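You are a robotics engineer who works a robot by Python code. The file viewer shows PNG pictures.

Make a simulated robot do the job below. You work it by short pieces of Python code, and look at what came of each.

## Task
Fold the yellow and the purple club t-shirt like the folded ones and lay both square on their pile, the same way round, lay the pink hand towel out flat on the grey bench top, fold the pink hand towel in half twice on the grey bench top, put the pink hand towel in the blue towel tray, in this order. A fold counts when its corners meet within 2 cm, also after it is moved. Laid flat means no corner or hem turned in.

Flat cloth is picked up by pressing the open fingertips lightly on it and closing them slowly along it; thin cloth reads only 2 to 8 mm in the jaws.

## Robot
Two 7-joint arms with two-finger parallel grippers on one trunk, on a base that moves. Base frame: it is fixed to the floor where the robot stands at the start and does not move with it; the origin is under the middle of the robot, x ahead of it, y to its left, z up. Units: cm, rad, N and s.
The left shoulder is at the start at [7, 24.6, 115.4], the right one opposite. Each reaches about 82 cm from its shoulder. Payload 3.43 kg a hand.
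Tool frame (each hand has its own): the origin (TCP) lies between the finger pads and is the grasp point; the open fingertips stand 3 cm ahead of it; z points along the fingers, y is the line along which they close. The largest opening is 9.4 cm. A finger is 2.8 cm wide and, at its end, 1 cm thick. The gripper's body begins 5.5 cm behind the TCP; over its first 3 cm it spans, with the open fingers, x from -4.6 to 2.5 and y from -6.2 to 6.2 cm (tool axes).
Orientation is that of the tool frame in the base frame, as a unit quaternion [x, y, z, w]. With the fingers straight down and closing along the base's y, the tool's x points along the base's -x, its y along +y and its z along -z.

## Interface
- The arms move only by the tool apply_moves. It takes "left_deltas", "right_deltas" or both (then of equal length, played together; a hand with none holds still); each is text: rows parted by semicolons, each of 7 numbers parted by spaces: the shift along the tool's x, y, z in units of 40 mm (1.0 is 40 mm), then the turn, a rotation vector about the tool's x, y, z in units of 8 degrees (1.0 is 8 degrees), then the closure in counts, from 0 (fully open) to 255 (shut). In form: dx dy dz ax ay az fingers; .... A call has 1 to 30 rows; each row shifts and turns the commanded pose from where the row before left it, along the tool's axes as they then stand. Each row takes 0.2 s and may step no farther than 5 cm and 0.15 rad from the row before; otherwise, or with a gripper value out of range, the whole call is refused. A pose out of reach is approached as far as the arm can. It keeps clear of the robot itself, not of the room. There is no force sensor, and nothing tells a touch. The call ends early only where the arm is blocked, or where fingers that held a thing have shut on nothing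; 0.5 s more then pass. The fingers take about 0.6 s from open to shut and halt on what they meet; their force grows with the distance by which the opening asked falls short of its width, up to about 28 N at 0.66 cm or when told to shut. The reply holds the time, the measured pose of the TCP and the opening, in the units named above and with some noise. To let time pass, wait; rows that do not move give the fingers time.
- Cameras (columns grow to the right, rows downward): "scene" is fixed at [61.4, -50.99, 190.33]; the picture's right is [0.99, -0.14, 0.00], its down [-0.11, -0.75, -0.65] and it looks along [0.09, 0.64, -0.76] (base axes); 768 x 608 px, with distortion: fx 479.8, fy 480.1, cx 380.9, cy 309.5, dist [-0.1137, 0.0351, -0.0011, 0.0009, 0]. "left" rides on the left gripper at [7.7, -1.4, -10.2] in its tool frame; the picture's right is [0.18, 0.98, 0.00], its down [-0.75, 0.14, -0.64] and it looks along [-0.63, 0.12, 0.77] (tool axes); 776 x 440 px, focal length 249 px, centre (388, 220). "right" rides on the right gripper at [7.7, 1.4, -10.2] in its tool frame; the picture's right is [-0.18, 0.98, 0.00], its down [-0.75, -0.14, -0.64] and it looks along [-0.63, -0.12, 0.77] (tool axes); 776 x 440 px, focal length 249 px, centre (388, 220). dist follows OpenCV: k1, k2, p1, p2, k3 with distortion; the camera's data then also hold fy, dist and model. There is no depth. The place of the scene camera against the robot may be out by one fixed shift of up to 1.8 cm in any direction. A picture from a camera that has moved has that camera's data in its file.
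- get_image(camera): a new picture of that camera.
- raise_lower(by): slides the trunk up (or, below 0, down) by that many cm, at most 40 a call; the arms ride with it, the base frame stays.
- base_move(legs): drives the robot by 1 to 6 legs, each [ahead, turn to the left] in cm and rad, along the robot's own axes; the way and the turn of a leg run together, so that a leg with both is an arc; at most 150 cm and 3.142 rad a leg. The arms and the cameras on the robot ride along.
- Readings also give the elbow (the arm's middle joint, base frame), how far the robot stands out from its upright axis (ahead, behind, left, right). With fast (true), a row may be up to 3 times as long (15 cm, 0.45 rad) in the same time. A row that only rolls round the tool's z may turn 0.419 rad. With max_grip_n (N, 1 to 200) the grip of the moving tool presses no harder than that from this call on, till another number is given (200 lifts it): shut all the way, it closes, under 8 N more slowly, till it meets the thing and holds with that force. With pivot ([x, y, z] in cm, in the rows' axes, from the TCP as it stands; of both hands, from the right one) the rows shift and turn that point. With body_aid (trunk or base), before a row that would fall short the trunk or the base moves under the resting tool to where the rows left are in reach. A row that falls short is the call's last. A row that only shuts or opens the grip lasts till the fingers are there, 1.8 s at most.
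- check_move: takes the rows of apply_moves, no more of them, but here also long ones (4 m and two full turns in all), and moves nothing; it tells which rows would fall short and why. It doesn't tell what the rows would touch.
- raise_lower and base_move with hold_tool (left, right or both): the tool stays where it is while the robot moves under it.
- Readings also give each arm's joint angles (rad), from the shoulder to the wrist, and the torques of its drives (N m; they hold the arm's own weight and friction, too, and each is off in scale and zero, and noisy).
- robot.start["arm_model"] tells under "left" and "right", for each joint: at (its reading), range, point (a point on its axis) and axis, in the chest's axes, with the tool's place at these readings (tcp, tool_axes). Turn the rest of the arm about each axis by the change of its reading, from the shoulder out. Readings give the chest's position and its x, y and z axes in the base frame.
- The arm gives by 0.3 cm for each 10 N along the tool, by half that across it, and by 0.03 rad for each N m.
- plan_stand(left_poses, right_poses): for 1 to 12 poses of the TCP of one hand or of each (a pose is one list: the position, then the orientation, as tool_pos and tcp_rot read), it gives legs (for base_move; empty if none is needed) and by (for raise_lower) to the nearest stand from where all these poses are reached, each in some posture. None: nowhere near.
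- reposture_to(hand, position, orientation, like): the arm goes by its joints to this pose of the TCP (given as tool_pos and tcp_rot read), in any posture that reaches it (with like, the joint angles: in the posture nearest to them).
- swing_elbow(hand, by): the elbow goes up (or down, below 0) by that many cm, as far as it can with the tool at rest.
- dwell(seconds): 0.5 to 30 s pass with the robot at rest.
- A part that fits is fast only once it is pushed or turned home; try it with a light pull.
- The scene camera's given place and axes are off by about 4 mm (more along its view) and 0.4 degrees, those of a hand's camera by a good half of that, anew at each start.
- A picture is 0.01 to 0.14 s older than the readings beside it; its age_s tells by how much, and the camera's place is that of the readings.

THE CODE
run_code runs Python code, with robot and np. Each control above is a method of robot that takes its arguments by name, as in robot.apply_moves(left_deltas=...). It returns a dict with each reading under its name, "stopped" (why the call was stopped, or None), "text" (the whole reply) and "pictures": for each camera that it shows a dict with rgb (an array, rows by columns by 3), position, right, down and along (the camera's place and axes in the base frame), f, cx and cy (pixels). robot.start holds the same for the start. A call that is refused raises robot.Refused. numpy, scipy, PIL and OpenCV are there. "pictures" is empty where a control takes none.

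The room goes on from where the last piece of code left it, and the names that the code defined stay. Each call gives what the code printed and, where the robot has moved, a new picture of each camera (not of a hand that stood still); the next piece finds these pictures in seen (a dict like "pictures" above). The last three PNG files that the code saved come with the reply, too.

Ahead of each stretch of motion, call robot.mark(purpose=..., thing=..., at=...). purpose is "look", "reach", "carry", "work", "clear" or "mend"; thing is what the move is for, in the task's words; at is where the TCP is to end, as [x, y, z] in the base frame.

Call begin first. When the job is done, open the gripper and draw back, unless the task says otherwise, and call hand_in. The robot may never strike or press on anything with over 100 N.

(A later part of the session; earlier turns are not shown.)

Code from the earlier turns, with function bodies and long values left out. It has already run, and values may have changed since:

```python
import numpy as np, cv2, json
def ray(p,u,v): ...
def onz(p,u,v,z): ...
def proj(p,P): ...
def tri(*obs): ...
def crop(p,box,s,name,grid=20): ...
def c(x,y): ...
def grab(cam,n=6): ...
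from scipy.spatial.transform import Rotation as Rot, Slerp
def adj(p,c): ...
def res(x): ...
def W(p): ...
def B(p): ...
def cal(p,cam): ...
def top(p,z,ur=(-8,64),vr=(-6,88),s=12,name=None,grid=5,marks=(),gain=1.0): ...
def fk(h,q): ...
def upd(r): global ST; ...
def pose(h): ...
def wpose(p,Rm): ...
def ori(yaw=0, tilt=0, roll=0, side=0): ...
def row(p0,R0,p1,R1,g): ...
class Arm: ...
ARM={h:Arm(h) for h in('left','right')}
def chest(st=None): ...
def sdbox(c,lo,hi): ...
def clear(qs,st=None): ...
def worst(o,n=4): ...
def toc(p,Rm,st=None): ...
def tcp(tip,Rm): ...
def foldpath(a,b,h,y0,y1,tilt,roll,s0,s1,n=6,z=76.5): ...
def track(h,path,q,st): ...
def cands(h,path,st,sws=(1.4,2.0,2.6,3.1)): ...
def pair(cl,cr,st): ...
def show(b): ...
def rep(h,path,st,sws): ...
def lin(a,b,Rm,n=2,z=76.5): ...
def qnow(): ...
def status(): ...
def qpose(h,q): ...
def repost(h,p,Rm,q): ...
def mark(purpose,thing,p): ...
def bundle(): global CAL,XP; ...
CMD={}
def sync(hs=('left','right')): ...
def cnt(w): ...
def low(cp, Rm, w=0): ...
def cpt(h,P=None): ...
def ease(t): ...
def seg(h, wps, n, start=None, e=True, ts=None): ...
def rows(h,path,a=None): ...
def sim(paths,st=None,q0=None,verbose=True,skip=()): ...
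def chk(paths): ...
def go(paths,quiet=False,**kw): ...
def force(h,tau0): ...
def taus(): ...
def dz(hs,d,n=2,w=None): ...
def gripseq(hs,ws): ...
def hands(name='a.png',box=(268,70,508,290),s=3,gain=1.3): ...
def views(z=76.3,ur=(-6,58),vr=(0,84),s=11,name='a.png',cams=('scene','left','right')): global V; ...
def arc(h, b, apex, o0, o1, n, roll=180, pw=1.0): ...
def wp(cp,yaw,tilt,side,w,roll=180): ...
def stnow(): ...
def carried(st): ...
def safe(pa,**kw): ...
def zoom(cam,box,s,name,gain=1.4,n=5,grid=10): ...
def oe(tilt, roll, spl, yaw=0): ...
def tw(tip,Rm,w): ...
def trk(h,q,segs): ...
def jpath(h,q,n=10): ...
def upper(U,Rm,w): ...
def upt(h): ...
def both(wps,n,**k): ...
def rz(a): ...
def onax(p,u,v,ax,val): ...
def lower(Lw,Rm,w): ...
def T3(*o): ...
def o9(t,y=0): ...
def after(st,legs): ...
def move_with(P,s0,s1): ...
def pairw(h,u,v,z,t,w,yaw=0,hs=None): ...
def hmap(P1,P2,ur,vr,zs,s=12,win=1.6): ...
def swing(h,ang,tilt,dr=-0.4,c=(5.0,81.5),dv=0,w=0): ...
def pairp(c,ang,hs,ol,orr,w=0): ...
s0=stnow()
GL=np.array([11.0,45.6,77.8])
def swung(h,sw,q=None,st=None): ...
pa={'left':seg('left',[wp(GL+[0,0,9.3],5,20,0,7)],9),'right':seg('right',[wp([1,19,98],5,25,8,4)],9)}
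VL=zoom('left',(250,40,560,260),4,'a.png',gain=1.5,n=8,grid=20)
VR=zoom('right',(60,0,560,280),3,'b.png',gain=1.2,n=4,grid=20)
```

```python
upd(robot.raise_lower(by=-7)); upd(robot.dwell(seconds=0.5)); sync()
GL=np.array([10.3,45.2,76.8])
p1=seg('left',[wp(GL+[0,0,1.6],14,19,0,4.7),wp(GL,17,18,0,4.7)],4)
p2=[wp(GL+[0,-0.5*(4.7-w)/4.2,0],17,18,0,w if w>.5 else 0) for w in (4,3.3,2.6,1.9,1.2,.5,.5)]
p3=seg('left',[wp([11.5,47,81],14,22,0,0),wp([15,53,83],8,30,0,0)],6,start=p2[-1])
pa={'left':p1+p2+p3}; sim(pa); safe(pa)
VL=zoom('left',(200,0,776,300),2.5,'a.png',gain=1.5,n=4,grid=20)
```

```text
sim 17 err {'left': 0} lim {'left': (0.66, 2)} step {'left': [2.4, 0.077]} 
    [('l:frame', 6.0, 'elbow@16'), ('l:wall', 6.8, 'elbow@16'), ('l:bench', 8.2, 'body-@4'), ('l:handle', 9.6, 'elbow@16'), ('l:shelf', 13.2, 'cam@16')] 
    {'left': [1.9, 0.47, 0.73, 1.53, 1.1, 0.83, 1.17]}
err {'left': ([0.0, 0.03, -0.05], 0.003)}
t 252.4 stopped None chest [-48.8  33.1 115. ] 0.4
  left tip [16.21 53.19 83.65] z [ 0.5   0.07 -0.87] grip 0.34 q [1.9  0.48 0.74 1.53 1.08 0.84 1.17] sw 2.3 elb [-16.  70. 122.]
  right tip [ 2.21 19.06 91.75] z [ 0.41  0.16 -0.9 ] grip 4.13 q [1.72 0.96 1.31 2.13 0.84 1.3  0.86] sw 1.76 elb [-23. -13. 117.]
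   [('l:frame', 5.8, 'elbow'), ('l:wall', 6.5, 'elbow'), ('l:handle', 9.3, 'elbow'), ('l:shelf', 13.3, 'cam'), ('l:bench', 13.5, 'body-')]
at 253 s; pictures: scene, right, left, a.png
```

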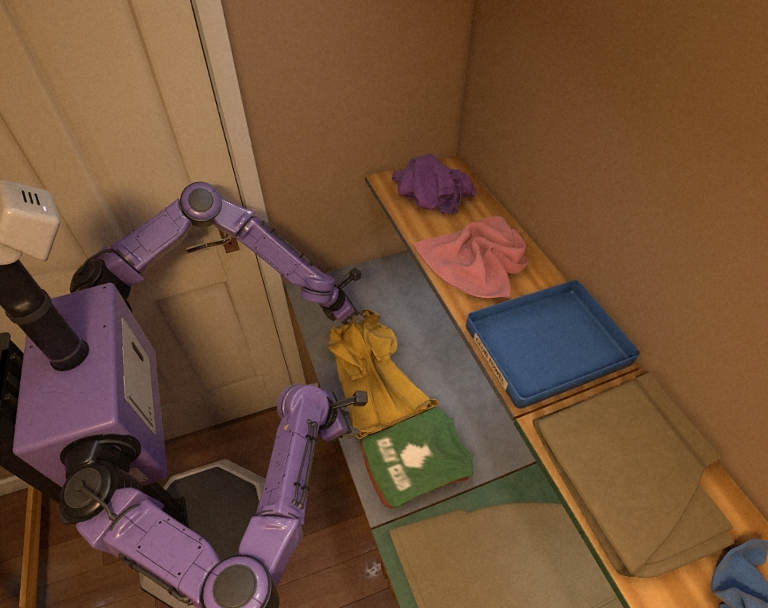

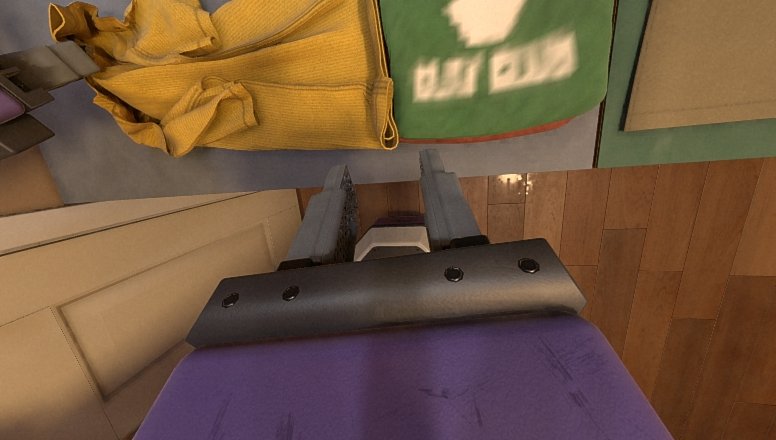

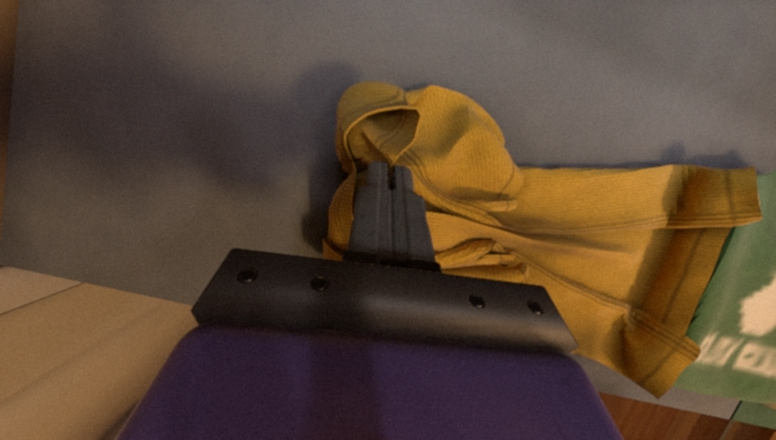

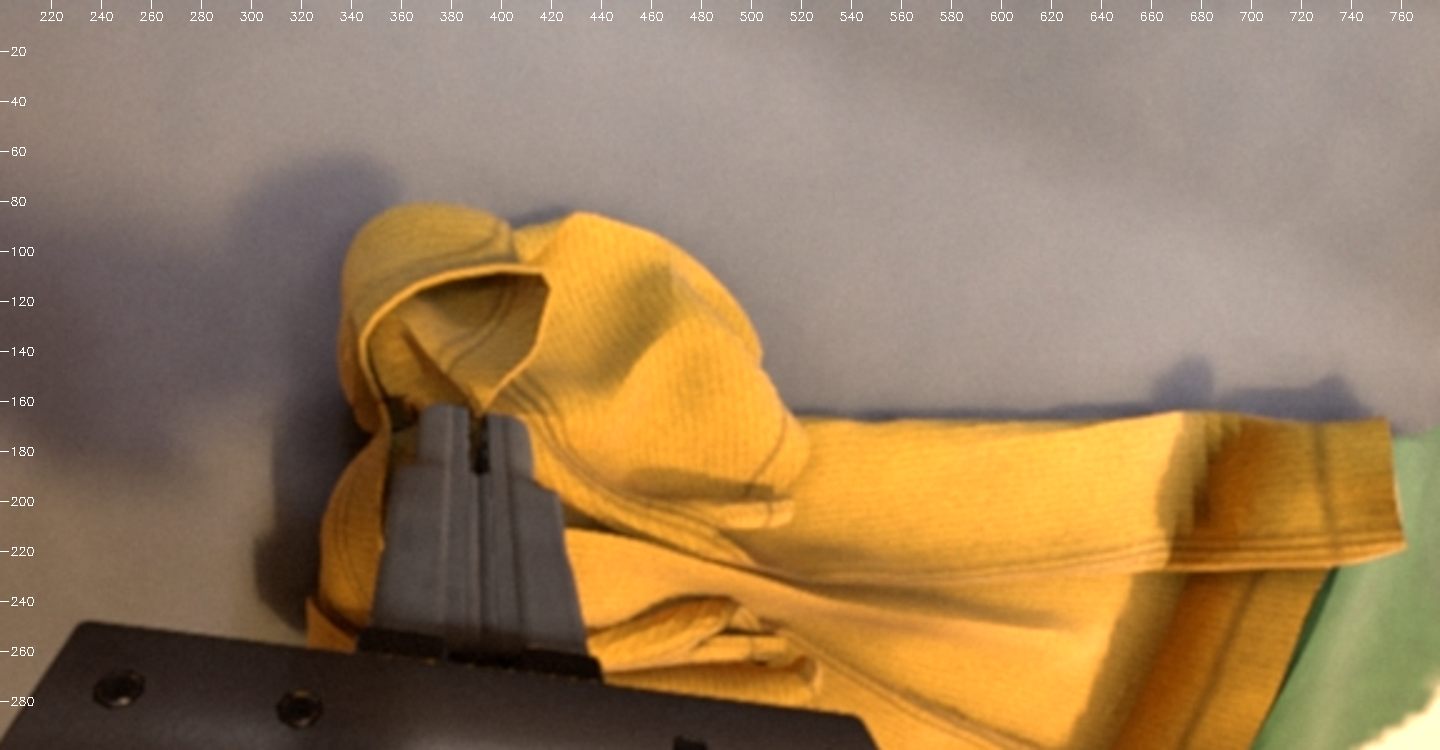

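```python
pb={'left':seg('left',[wp([26,57,81],-8,46,0,0)],7)}
q2=sim(pb); s0=stnow(); s1=after(s0,[[17,0]])
pc={'left':seg('left',[wp([45,52,80],-18,50,0,0),wp([45,46,78.5],-28,50,0,0)],8,start=move_with(pb['left'][-1],s0,s1))}
sim(pc,s1,q2)
mark('mend','yellow club t-shirt',pc['left'][-1][0])
safe(pb)
upd(robot.base_move(legs=[[17,0]])); upd(robot.dwell(seconds=0.5)); sync(); status()
VS=zoom('scene',(290,240,520,480),4,'a.png',gain=1.2,n=4,grid=10)
```

```text
sim 7 err {'left': 0} lim {'left': (0.87, 2)} step {'left': [2.1, 0.074]} 
    [('l:handle', 4.1, 'elbow@6'), ('l:frame', 5.3, 'elbow@3'), ('l:wall', 6.2, 'elbow@3'), ('l:bench', 9.7, 'body-@6'), ('l:shelf', 10.1, 'cam@6')] 
    {'left': [1.66, 0.47, 0.79, 1.11, 1.05, 0.34, 1.01]}
sim 8 err {'left': 0.01} lim {'left': (0.71, 2)} step {'left': [1.8, 0.062]} 
    [('l:shelf', 4.1, 'fa3@0'), ('r:shelf', 5.8, 'cam@0'), ('l:frame', 6.0, 'elbow@0'), ('l:bench', 6.7, 'body+@7'), ('r:tray', 7.1, 'cam@0')] 
    {'left': [1.38, 0.31, 1.14, 0.78, 1.83, 0.26, -0.19]}
err {'left': ([-0.04, 0.01, 0.05], 0.005)}
t 254.6 stopped None chest [-48.8  33.1 115. ] 0.4
  left tip [26.93 56.88 82.07] z [ 0.72 -0.1  -0.69] grip 0.34 q [1.66 0.48 0.8  1.12 1.01 0.35 1.04] sw 2.24 elb [-15.  69. 115.]
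  right tip [ 2.22 19.07 91.75] z [ 0.41  0.16 -0.9 ] grip 4.13 q [1.72 0.96 1.31 2.13 0.84 1.3  0.86] sw 1.76 elb [-23. -13. 117.]
   [('l:handle', 4.0, 'elbow'), ('l:frame', 5.6, 'elbow'), ('l:wall', 6.7, 'elbow'), ('l:bench', 9.7, 'body+'), ('l:shelf', 10.2, 'cam')]
t 257.2 stopped None chest [-31.7  33.3 115. ] 0.5
  left tip [44.   57.18 82.06] z [ 0.72 -0.1  -0.69] grip 0.32 q [1.66 0.48 0.8  1.12 1.01 0.35 1.04] sw 2.24 elb [  2.  70. 115.]
  right tip [19.33 19.31 91.76] z [ 0.41  0.16 -0.9 ] grip 4.13 q [1.72 0.96 1.31 2.13 0.84 1.3  0.86] sw 1.76 elb [ -5. -13. 117.]
   [('l:shelf', 4.1, 'fa3'), ('l:frame', 5.3, 'elbow'), ('r:shelf', 5.7, 'cam'), ('l:wall', 6.5, 'elbow'), ('r:tray', 7.0, 'cam')]
at 258 s; pictures: scene, right, left, a.png
```

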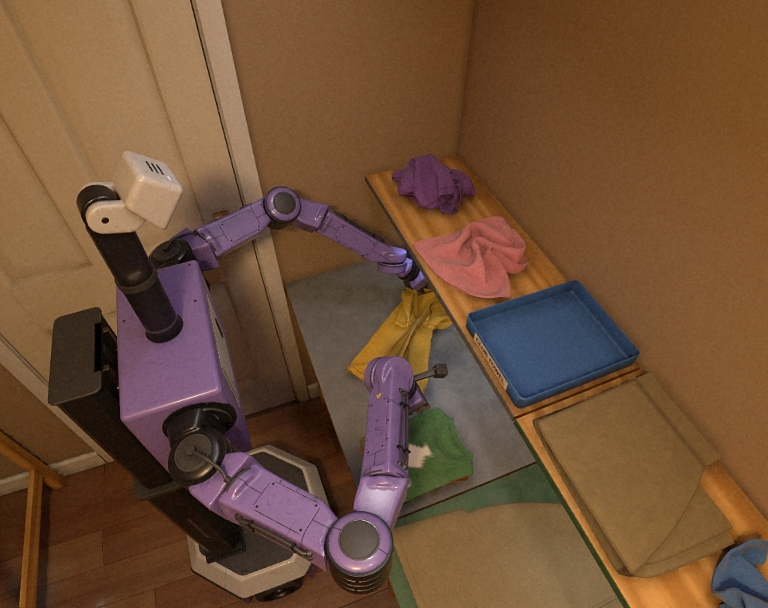

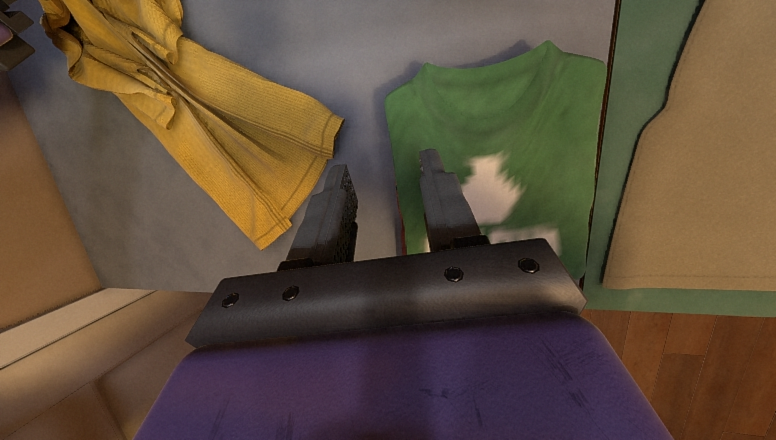

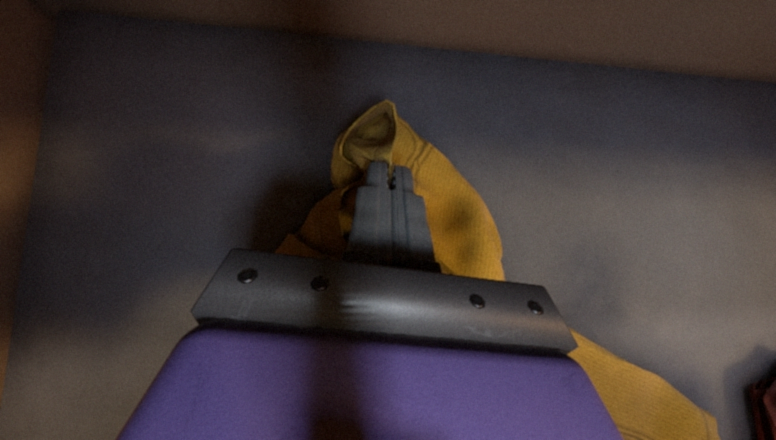

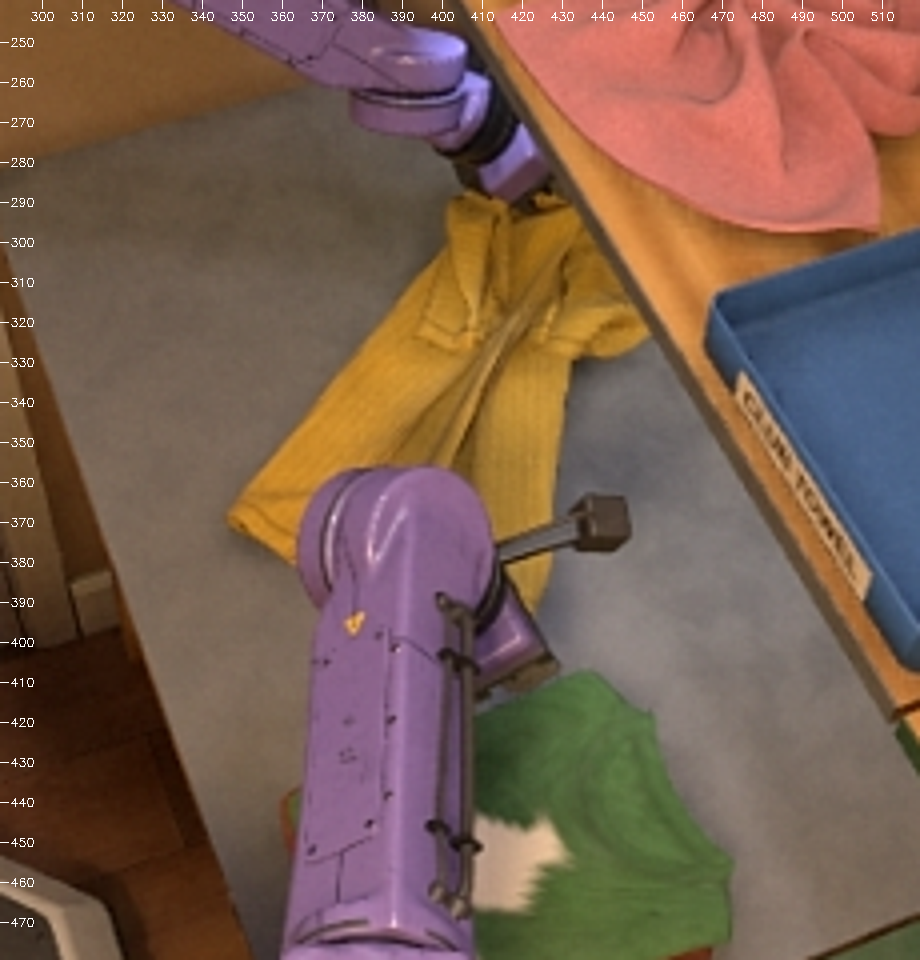

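```python
VR=zoom('right',(120,40,400,270),5,'a.png',gain=1.3,n=6,grid=10)
a=top(VR,77,(0,50),(18,66),20,'b.png',gain=1.3)
for z in (76.5,77.5): print(z,[B(onz(VR,*x,z)).round(1)[:2].tolist() for x in [(331,158),(344,120),(290,225),(261,249),(250,140)]])
```

```text
76.5 [[20.6, 29.4], [24.9, 27.0], [12.0, 37.1], [8.3, 42.8], [23.9, 40.4]]
77.5 [[20.7, 28.9], [24.7, 26.6], [12.3, 36.4], [8.8, 41.9], [23.8, 39.6]]
at 258 s; pictures: a.png, b.png
```

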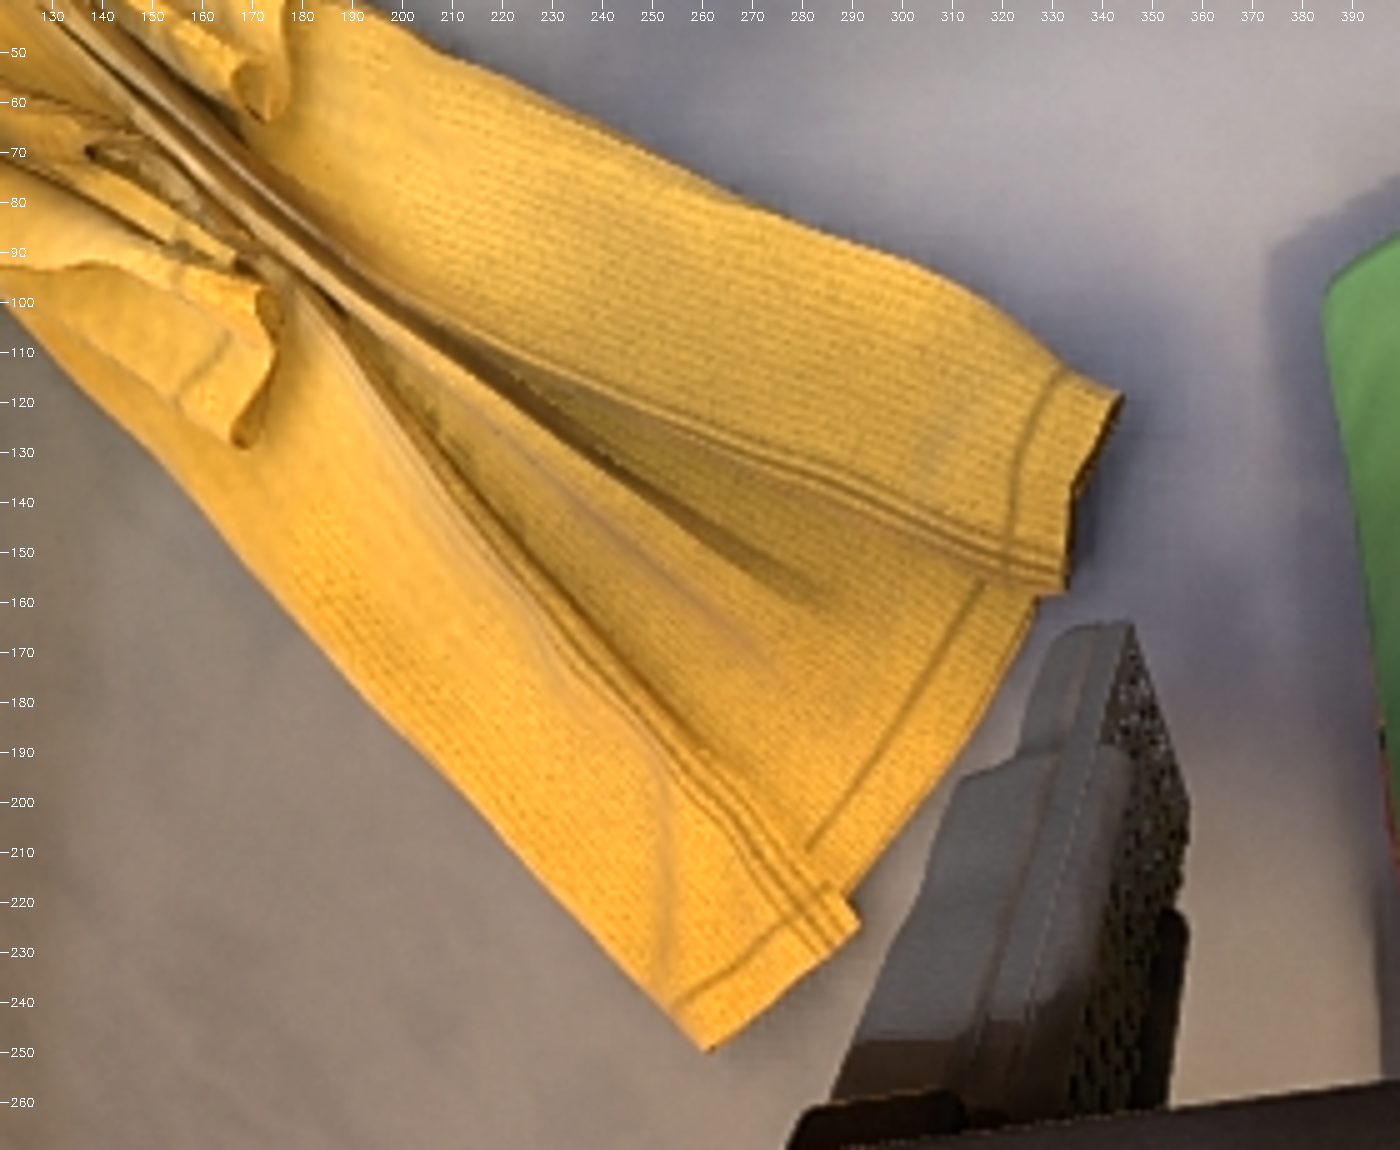

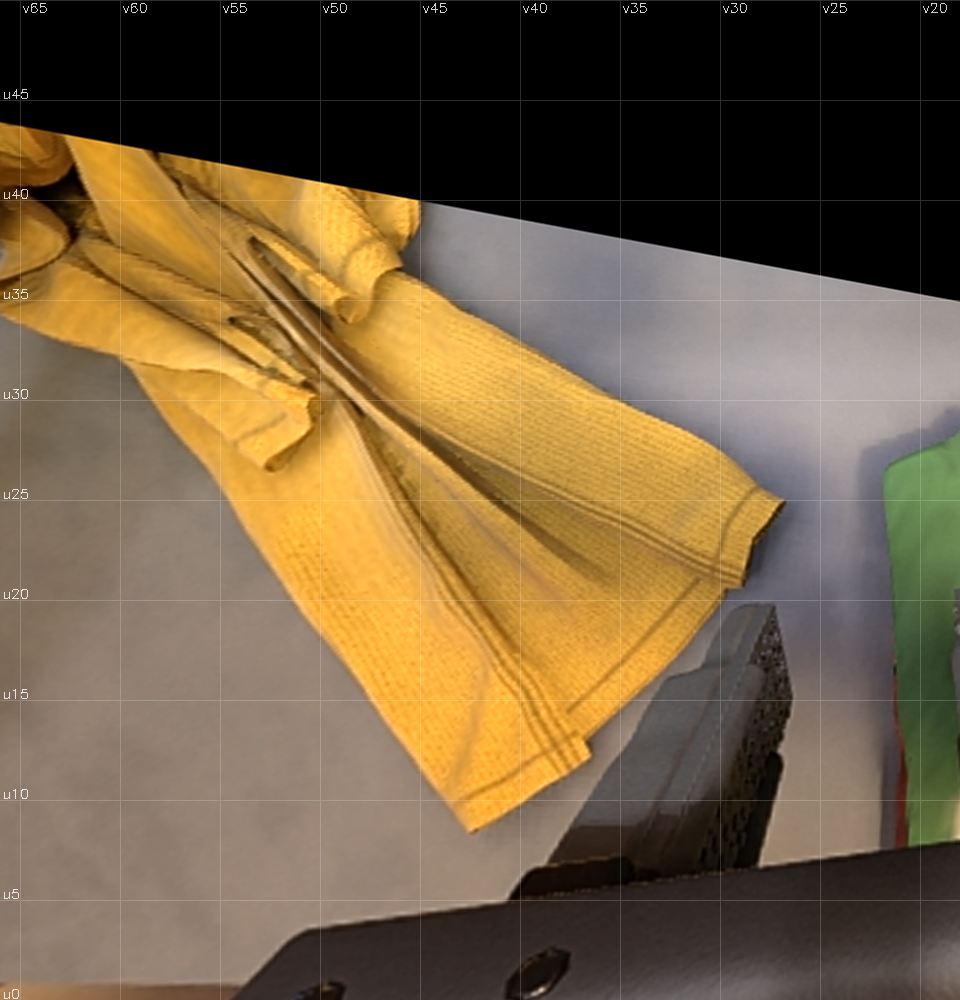

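```python
p1=seg('left',[wp([45.5,52,80],-14,48,0,0),wp([46,47,78],-22,48,0,0)],7)
p2=[(p1[-1][0],p1[-1][1],w) for w in (1.5,3,4)]
p3=seg('left',[wp([44,47,83],-20,50,0,4),wp([28,46,87],0,42,0,4),wp([15,42,86],22,24,-8,3.8)],14,start=p2[-1])
pl=p1+p2+p3
pr=seg('right',[wp([19,25.5,86],45,18,8,3.8)],len(pl),ts=[0,1])
pa={'left':pl,'right':pr}; q1=sim(pa)
```

```text
sim 24 err {'left': 0.01, 'right': 0.01} lim {'left': (0.42, 4), 'right': (0.39, 4)} step {'left': [3.7, 0.109], 'right': [0.5, 0.04]} 
    [('l:shelf', 2.3, 'wrist@13'), ('l:frame', 4.5, 'elbow@20'), ('r:shelf', 4.6, 'cam@11'), ('l:wall', 6.2, 'elbow@20'), ('r:tray', 6.2, 'cam@10')] 
    {'left': [1.98, 0.49, 0.92, 2.09, 0.83, 1.24, 1.78], 'right': [1.61, 0.71, 1.3, 1.79, 1.27, 1.16, -0.01]}
at 258 s; pictures: none, as the robot has not moved
```

```python
p3=seg('left',[wp([43,47,81.5],-20,52,0,4),wp([30,47,84.5],-5,50,0,4),wp([16,43,86],20,26,-5,3.8)],14,start=p2[-1])
pl=p1+p2+p3
GRr=np.array([21.2,28.7,76.4]); o=(58,14,0)
r1=seg('right',[wp(GRr+[-.5,-1.5,7],48,17,3,3.8),wp(GRr,*o,3.8)],11)
cl=rz(58)@np.array([0,1,0])
r2=[wp(GRr+cl*0.9*(3.8-w)/3.3,*o,w if w>.5 else 0) for w in (3.2,2.6,2,1.4,.9,.5,.5)]
r3=seg('right',[wp([22,27.5,79.5],55,16,3,0),wp([22.5,24.5,83],45,20,10,0)],6,start=r2[-1])
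pa={'left':pl,'right':r1+r2+r3}; q1=sim(pa)
mark('mend','yellow club t-shirt',pa['right'][-1][0]); safe(pa)
VL=zoom('left',(150,0,650,290),3,'a.png',gain=1.5,n=6,grid=20)
VR=zoom('right',(60,0,560,290),3,'b.png',gain=1.3,n=4,grid=20)
```

```text
sim 24 err {'left': 0, 'right': 0.01} lim {'left': (0.45, 4), 'right': (0.41, 4)} step {'left': [3.4, 0.111], 'right': [2.3, 0.135]} 
    [('l:frame', 0.2, 'elbow@17'), ('l:wall', 2.0, 'elbow@17'), ('r:shelf', 3.6, 'wrist@23'), ('l:shelf', 4.0, 'fa3@0'), ('r:pile', 5.0, 'body+@10')] 
    {'left': [1.75, 0.6, 1.14, 2.07, 0.62, 1.5, 1.53], 'right': [1.52, 0.68, 1.32, 1.62, 1.35, 1.08, -0.14]}
err {'left': ([-0.04, 0.08, -0.01], 0.007), 'right': ([-0.01, 0.0, 0.01], 0.002)}
t 262.9 stopped None chest [-31.7  33.3 115. ] 0.5
  left tip [17.13 43.55 86.61] z [ 0.44  0.07 -0.89] grip 3.68 q [1.73 0.61 1.15 2.07 0.6  1.51 1.52] sw 1.97 elb [  0.  73. 118.]
  right tip [23.48 25.37 83.48] z [ 0.13  0.36 -0.93] grip 0.36 q [ 1.53  0.68  1.31  1.63  1.36  1.07 -0.14] sw 1.79 elb [ -0.  -7. 113.]
   [('l:frame', 1.9, 'elbow'), ('l:wall', 3.5, 'elbow'), ('r:shelf', 3.7, 'wrist'), ('r:tray', 5.2, 'wrist'), ('l:handle', 7.2, 'ua2')]
at 263 s; pictures: scene, right, left, a.png, b.png
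```

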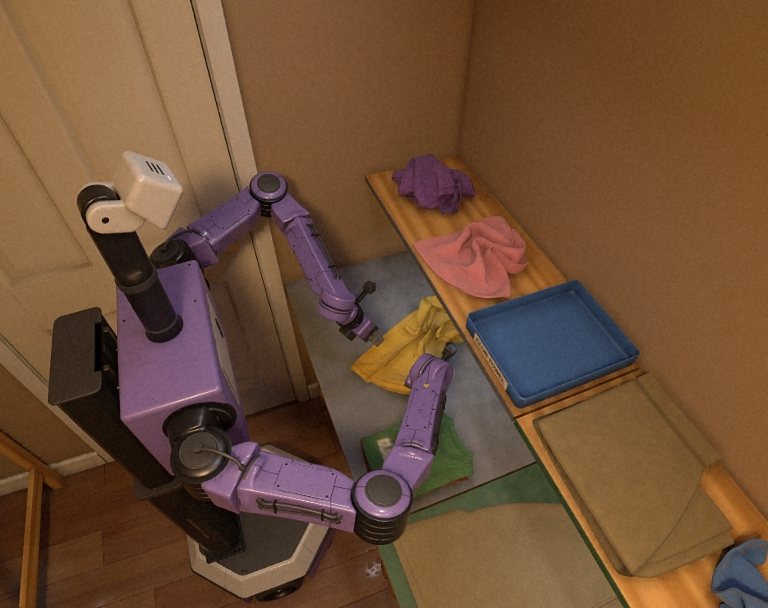

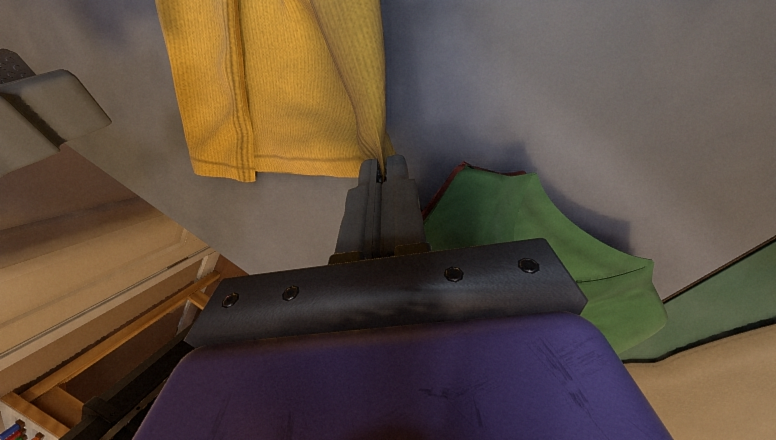

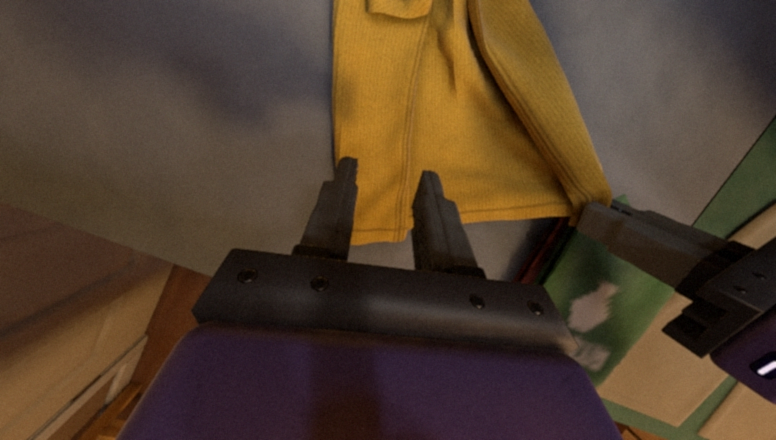

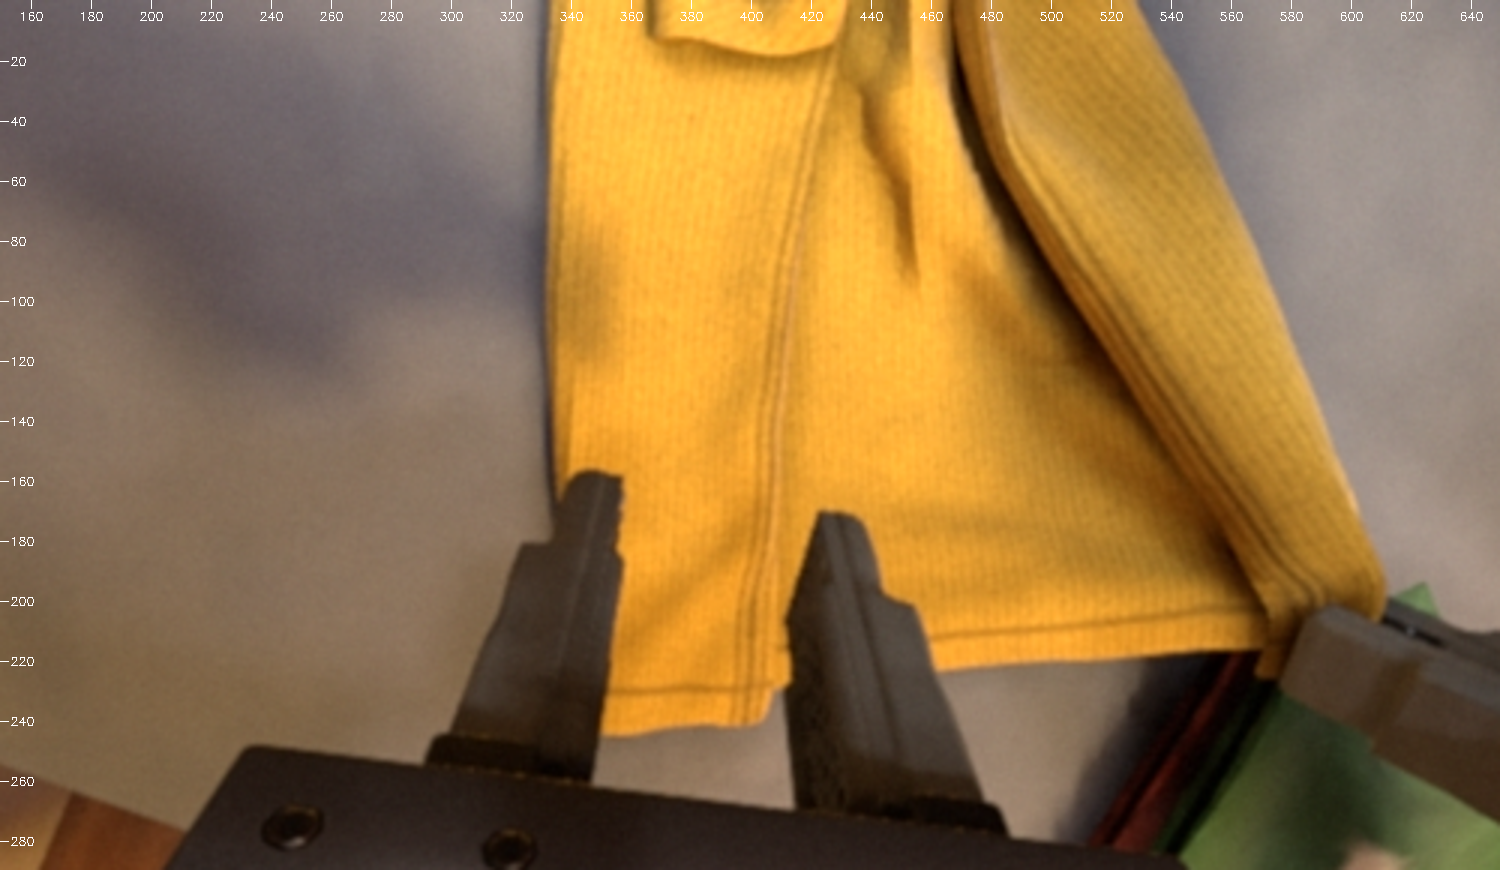

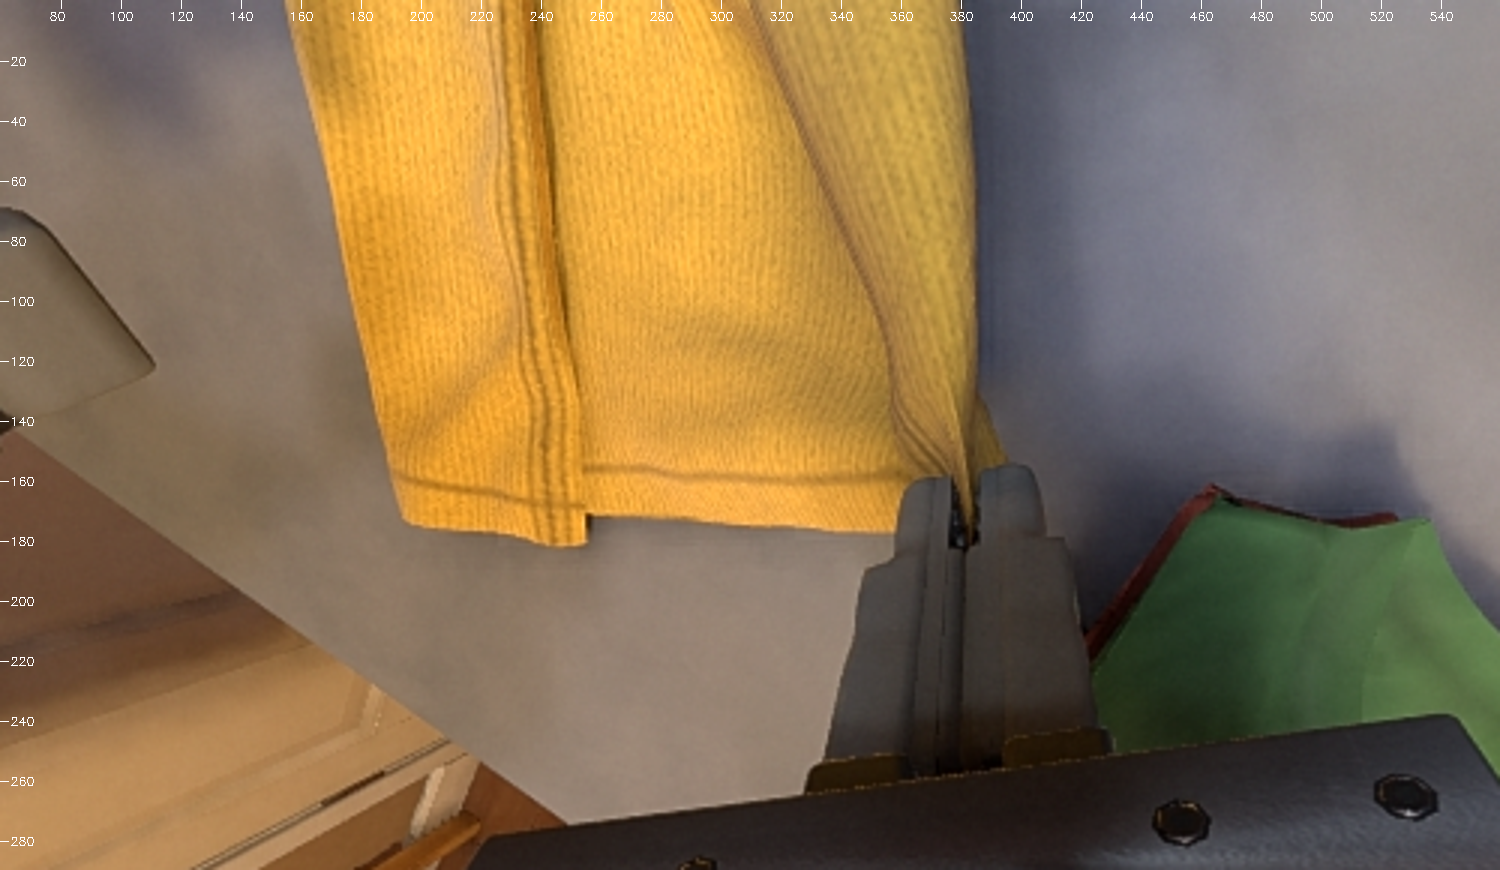

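```python
print(T3((VL,405,241),(VR,254,181)), T3((VL,409,130),(VR,238,20)))
_sim=sim
def sim(paths,st=None,q0=None,verbose=True,skip=()):
    global MINC,SIMOK
    qs=dict(q0 or qnow()); n=len(next(iter(paths.values()))); Wd={}; E={h:0 for h in paths}; M={h:(9,0) for h in paths}; step={h:[0,0] for h in paths}; dq={h:0 for h in paths}
    for i in range(n):
        for h in paths:
            qo=qs[h]; qs[h],e=ARM[h].ik(*toc(paths[h][i][0],paths[h][i][1],st),qs[h],None,25); E[h]=max(E[h],round(e,2)); dq[h]=max(dq[h],round(float(np.abs(qs[h]-qo).max()),2))
            m=np.minimum(qs[h]-ARM[h].lo,ARM[h].hi-qs[h]); M[h]=min(M[h],(round(float(m.min()),2),int(m.argmin()+1)))
            a=paths[h][i-1] if i else (CMD[h] if q0 is None else paths[h][0]); b=paths[h][i]
            step[h]=[max(step[h][0],round(float(np.linalg.norm(b[0]-a[0])),1)),max(step[h][1],round(float(Rot.from_matrix(a[1].T@b[1]).magnitude()),3))]
        for k,v in clear(qs,st).items():
            if any(s in k for s in skip): continue
            if k not in Wd or v[0]<Wd[k][0]: Wd[k]=(v[0],v[1]+'@%d'%i)
    MINC=min(v[0] for v in Wd.values()); SIMOK=max(E.values())<.3 and all(s[0]<=4.95 and s[1]<=.149 for s in step.values())
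    if verbose: print('sim',n,'err',E,'lim',M,'step',step,'dq',dq,'\n   ',worst(Wd,5),'\n   ',{h:qs[h].round(2).tolist() for h in paths})
    return qs
def run(pa,minc=1.5,skip=(),**kw):
    sim(pa,skip=skip)
    if MINC<minc or not SIMOK: print('NOT RUN: clearance/limits'); return None
    return safe(pa,**kw)
GL=np.array([11.6,38.3,76.4]); o=(30,14,0)
for sw in (None,2.3,2.6):
    q0_=qnow()
    if sw: q0_['left'],by,e=swung('left',sw); print('swing',by,e)
    l1=seg('left',[wp(GL+[0,.5,4],28,17,0,3.8),wp(GL,*o,3.8)],7)
    l2=seg('left',[wp([10,42,82],30,14,5,0),wp([5,54,82],25,10,20,0),wp([2,61,78],10,10,28,0)],14,start=l1[-1])
    r2=[(*CMD['right'],0)]*7+seg('right',[wp([17,24,84],30,20,0,0),wp([7,25,82],15,18,-12,0),wp([2,27,78],0,14,-25,0)],14)
    sim({'left':l1+l2,'right':r2},None,q0_)
```

```text
(array([12.4, 36.5, 76.4]), [0.15, 0.15]) (array([23.5, 42.3, 76.5]), [1.12, 1.12])
sim 21 err {'left': 0.01, 'right': 0} lim {'left': (0.26, 4), 'right': (0.31, 4)} step {'left': [2.8, 0.074], 'right': [2.7, 0.099]} dq {'left': 0.06, 'right': 0.18} 
    [('l:frame', -2.2, 'elbow@20'), ('l:wall', -0.3, 'elbow@20'), ('r:shelf', 3.6, 'wrist@0'), ('arms', 3.7, 'wrist/wrist@20'), ('r:tray', 5.1, 'wrist@0')] 
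    {'left': [1.81, 0.75, 0.71, 2.25, 0.6, 1.72, 1.17], 'right': [1.58, 0.14, 1.04, 1.97, 0.65, 1.91, 1.25]}
swing 7.4 0.0
sim 21 err {'left': 0, 'right': 0} lim {'left': (0.27, 4), 'right': (0.31, 4)} step {'left': [2.8, 0.074], 'right': [2.7, 0.099]} dq {'left': 0.06, 'right': 0.18} 
    [('l:frame', 3.5, 'elbow@17'), ('r:shelf', 3.6, 'wrist@0'), ('arms', 3.7, 'wrist/wrist@20'), ('r:tray', 5.1, 'wrist@0'), ('l:wall', 5.3, 'elbow@17')] 
    {'left': [2.03, 0.47, 0.47, 2.25, 0.9, 1.37, 1.42], 'right': [1.58, 0.14, 1.04, 1.97, 0.65, 1.91, 1.25]}
swing 12.7 0.0
sim 21 err {'left': 0, 'right': 0} lim {'left': (0.27, 4), 'right': (0.31, 4)} step {'left': [2.8, 0.074], 'right': [2.7, 0.099]} dq {'left': 0.06, 'right': 0.18} 
    [('r:shelf', 3.6, 'wrist@0'), ('arms', 3.7, 'wrist/wrist@20'), ('r:tray', 5.1, 'wrist@0'), ('l:bench', 7.0, 'body+@20'), ('r:bench', 7.3, 'body-@20')] 
    {'left': [2.15, 0.22, 0.34, 2.25, 1.12, 1.08, 1.58], 'right': [1.58, 0.14, 1.04, 1.97, 0.65, 1.91, 1.25]}
at 263 s; pictures: none, as the robot has not moved
```

```python
GL=np.array([11.9,37.7,76.35]); o=(32,14,0)
mark('mend','yellow club t-shirt',GL+[0,0,3])
upd(robot.swing_elbow(hand='left',by=12)); status()
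l1=seg('left',[wp(GL+[0,.5,4],29,17,0,3.8),wp(GL,*o,3.8)],7)
cl=rz(32)@np.array([0,1,0])
l2=[wp(GL-cl*0.9*(3.8-w)/3.3,*o,w if w>.5 else 0) for w in (3.2,2.6,2,1.4,.9,.5,.5)]
l3=seg('left',[wp([11.5,38.5,80],31,14,2,0),wp([9,44,83],28,14,4,0)],6,start=l2[-1])
run({'left':l1+l2+l3})
hands('a.png',box=(118,0,658,290),s=1.8,gain=1.4)
```

```text
t 264.4 stopped None chest [-31.7  33.3 115. ] 0.5
  left tip [17.17 43.62 86.6 ] z [ 0.44  0.07 -0.89] grip 3.68 q [2.2  0.29 0.69 2.07 1.03 0.98 1.9 ] sw 2.55 elb [ -1.  65. 130.]
  right tip [23.5  25.37 83.47] z [ 0.13  0.35 -0.93] grip 0.36 q [ 1.53  0.68  1.31  1.63  1.36  1.07 -0.14] sw 1.79 elb [ -0.  -7. 113.]
   [('r:shelf', 3.7, 'wrist'), ('r:tray', 5.2, 'wrist'), ('r:pile', 9.5, 'body+'), ('l:frame', 9.7, 'elbow'), ('l:shelf', 10.9, 'cam')]
sim 20 err {'left': 0} lim {'left': (0.44, 4)} step {'left': [2.2, 0.063]} dq {'left': 0.07} 
    [('r:shelf', 3.7, 'wrist@0'), ('r:tray', 5.2, 'wrist@0'), ('arms', 6.9, 'body+/f-@12'), ('l:bench', 7.9, 'body+@6'), ('r:pile', 9.5, 'body+@0')] 
    {'left': [2.12, 0.28, 0.73, 2.08, 1.28, 1.11, 1.79]}
err {'left': ([0.03, 0.13, 0.01], 0.008)}
t 269.0 stopped None chest [-31.7  33.3 114.9] 0.5
  left tip [10.24 44.74 83.34] z [ 0.18  0.17 -0.97] grip 0.36 q [2.12 0.29 0.74 2.08 1.27 1.11 1.79] sw 2.49 elb [  0.  65. 128.]
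  right tip [23.48 25.36 83.47] z [ 0.13  0.35 -0.93] grip 0.36 q [ 1.53  0.68  1.31  1.63  1.36  1.07 -0.14] sw 1.79 elb [ -0.  -7. 113.]
   [('r:shelf', 3.7, 'wrist'), ('r:tray', 5.2, 'wrist'), ('r:pile', 9.5, 'body+'), ('l:frame', 9.7, 'elbow'), ('l:wall', 11.5, 'elbow')]
at 270 s; pictures: scene, left, a.png
```

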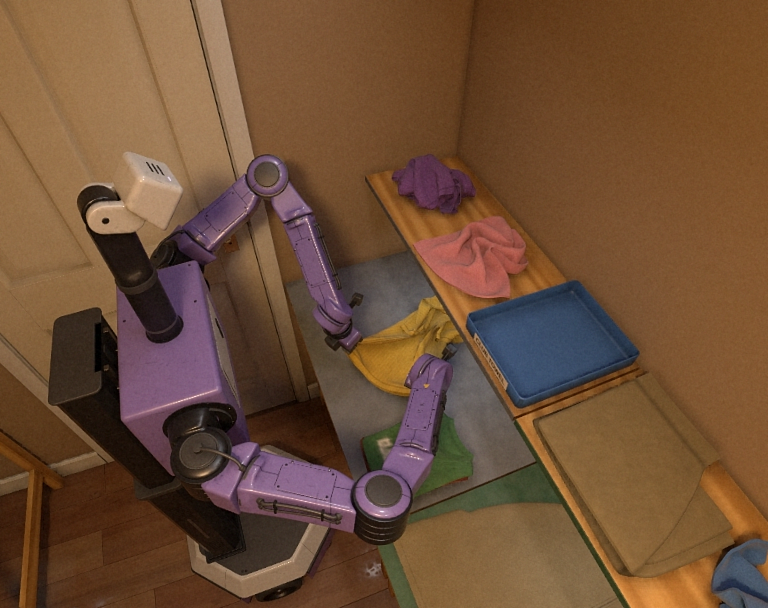

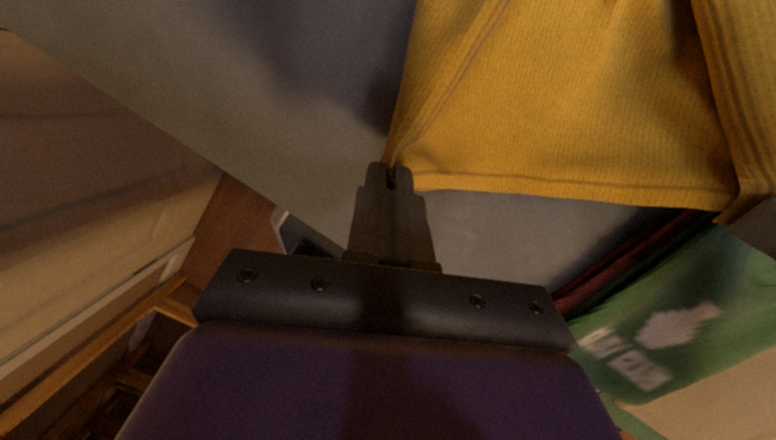

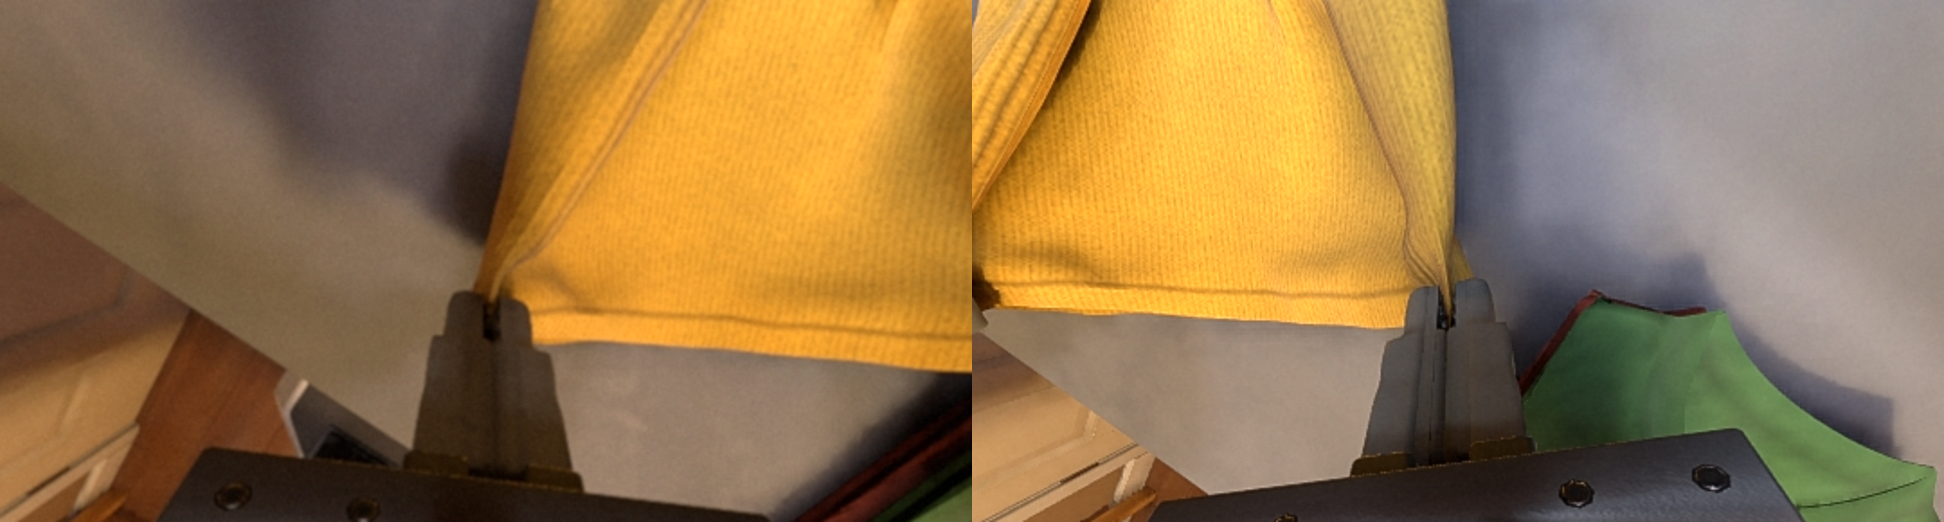

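```python
l3=seg('left',[wp([7,52,84.5],24,14,8,0),wp([3.5,58.5,83],14,12,10,0),wp([1.5,60.3,77.8],5,12,5,0)],15,ts=[0,.35,.7,1])
r3=seg('right',[wp([17.5,24.5,84.5],32,20,5,0),wp([8,26.5,83],14,17,0,0),wp([1.5,27.7,77.8],0,14,0,0)],15,ts=[0,.35,.7,1])
print([round(float(np.linalg.norm(cpt('left',a[:2])-cpt('right',b[:2]))),1) for a,b in zip(l3,r3)])
mark('mend','yellow club t-shirt',r3[-1][0])
run({'left':l3,'right':r3})
VS=zoom('scene',(290,240,520,480),4,'a.png',gain=1.2,n=4,grid=10)
hands('b.png',box=(118,0,658,290),s=1.8,gain=1.4)
```

```text
[24.3, 25.1, 26.1, 27.2, 28.5, 29.7, 30.7, 31.5, 32.0, 32.3, 32.5, 32.6, 32.7, 32.7, 32.6]
sim 15 err {'left': 0.01, 'right': 0.01} lim {'left': (0.08, 4), 'right': (0.27, 4)} step {'left': [2.0, 0.047], 'right': [2.7, 0.083]} dq {'left': 0.08, 'right': 0.17} 
    [('l:frame', -2.2, 'elbow@14'), ('l:wall', -0.3, 'elbow@14'), ('r:shelf', 4.0, 'wrist@0'), ('r:tray', 5.5, 'wrist@0'), ('r:pile', 7.2, 'body+@14')] 
    {'left': [2.28, 0.7, 0.18, 2.42, 0.73, 0.85, 1.58], 'right': [1.5, 0.52, 1.11, 2.23, 0.51, 1.53, 1.43]}
NOT RUN: clearance/limits
at 271 s; pictures: a.png, b.png
```

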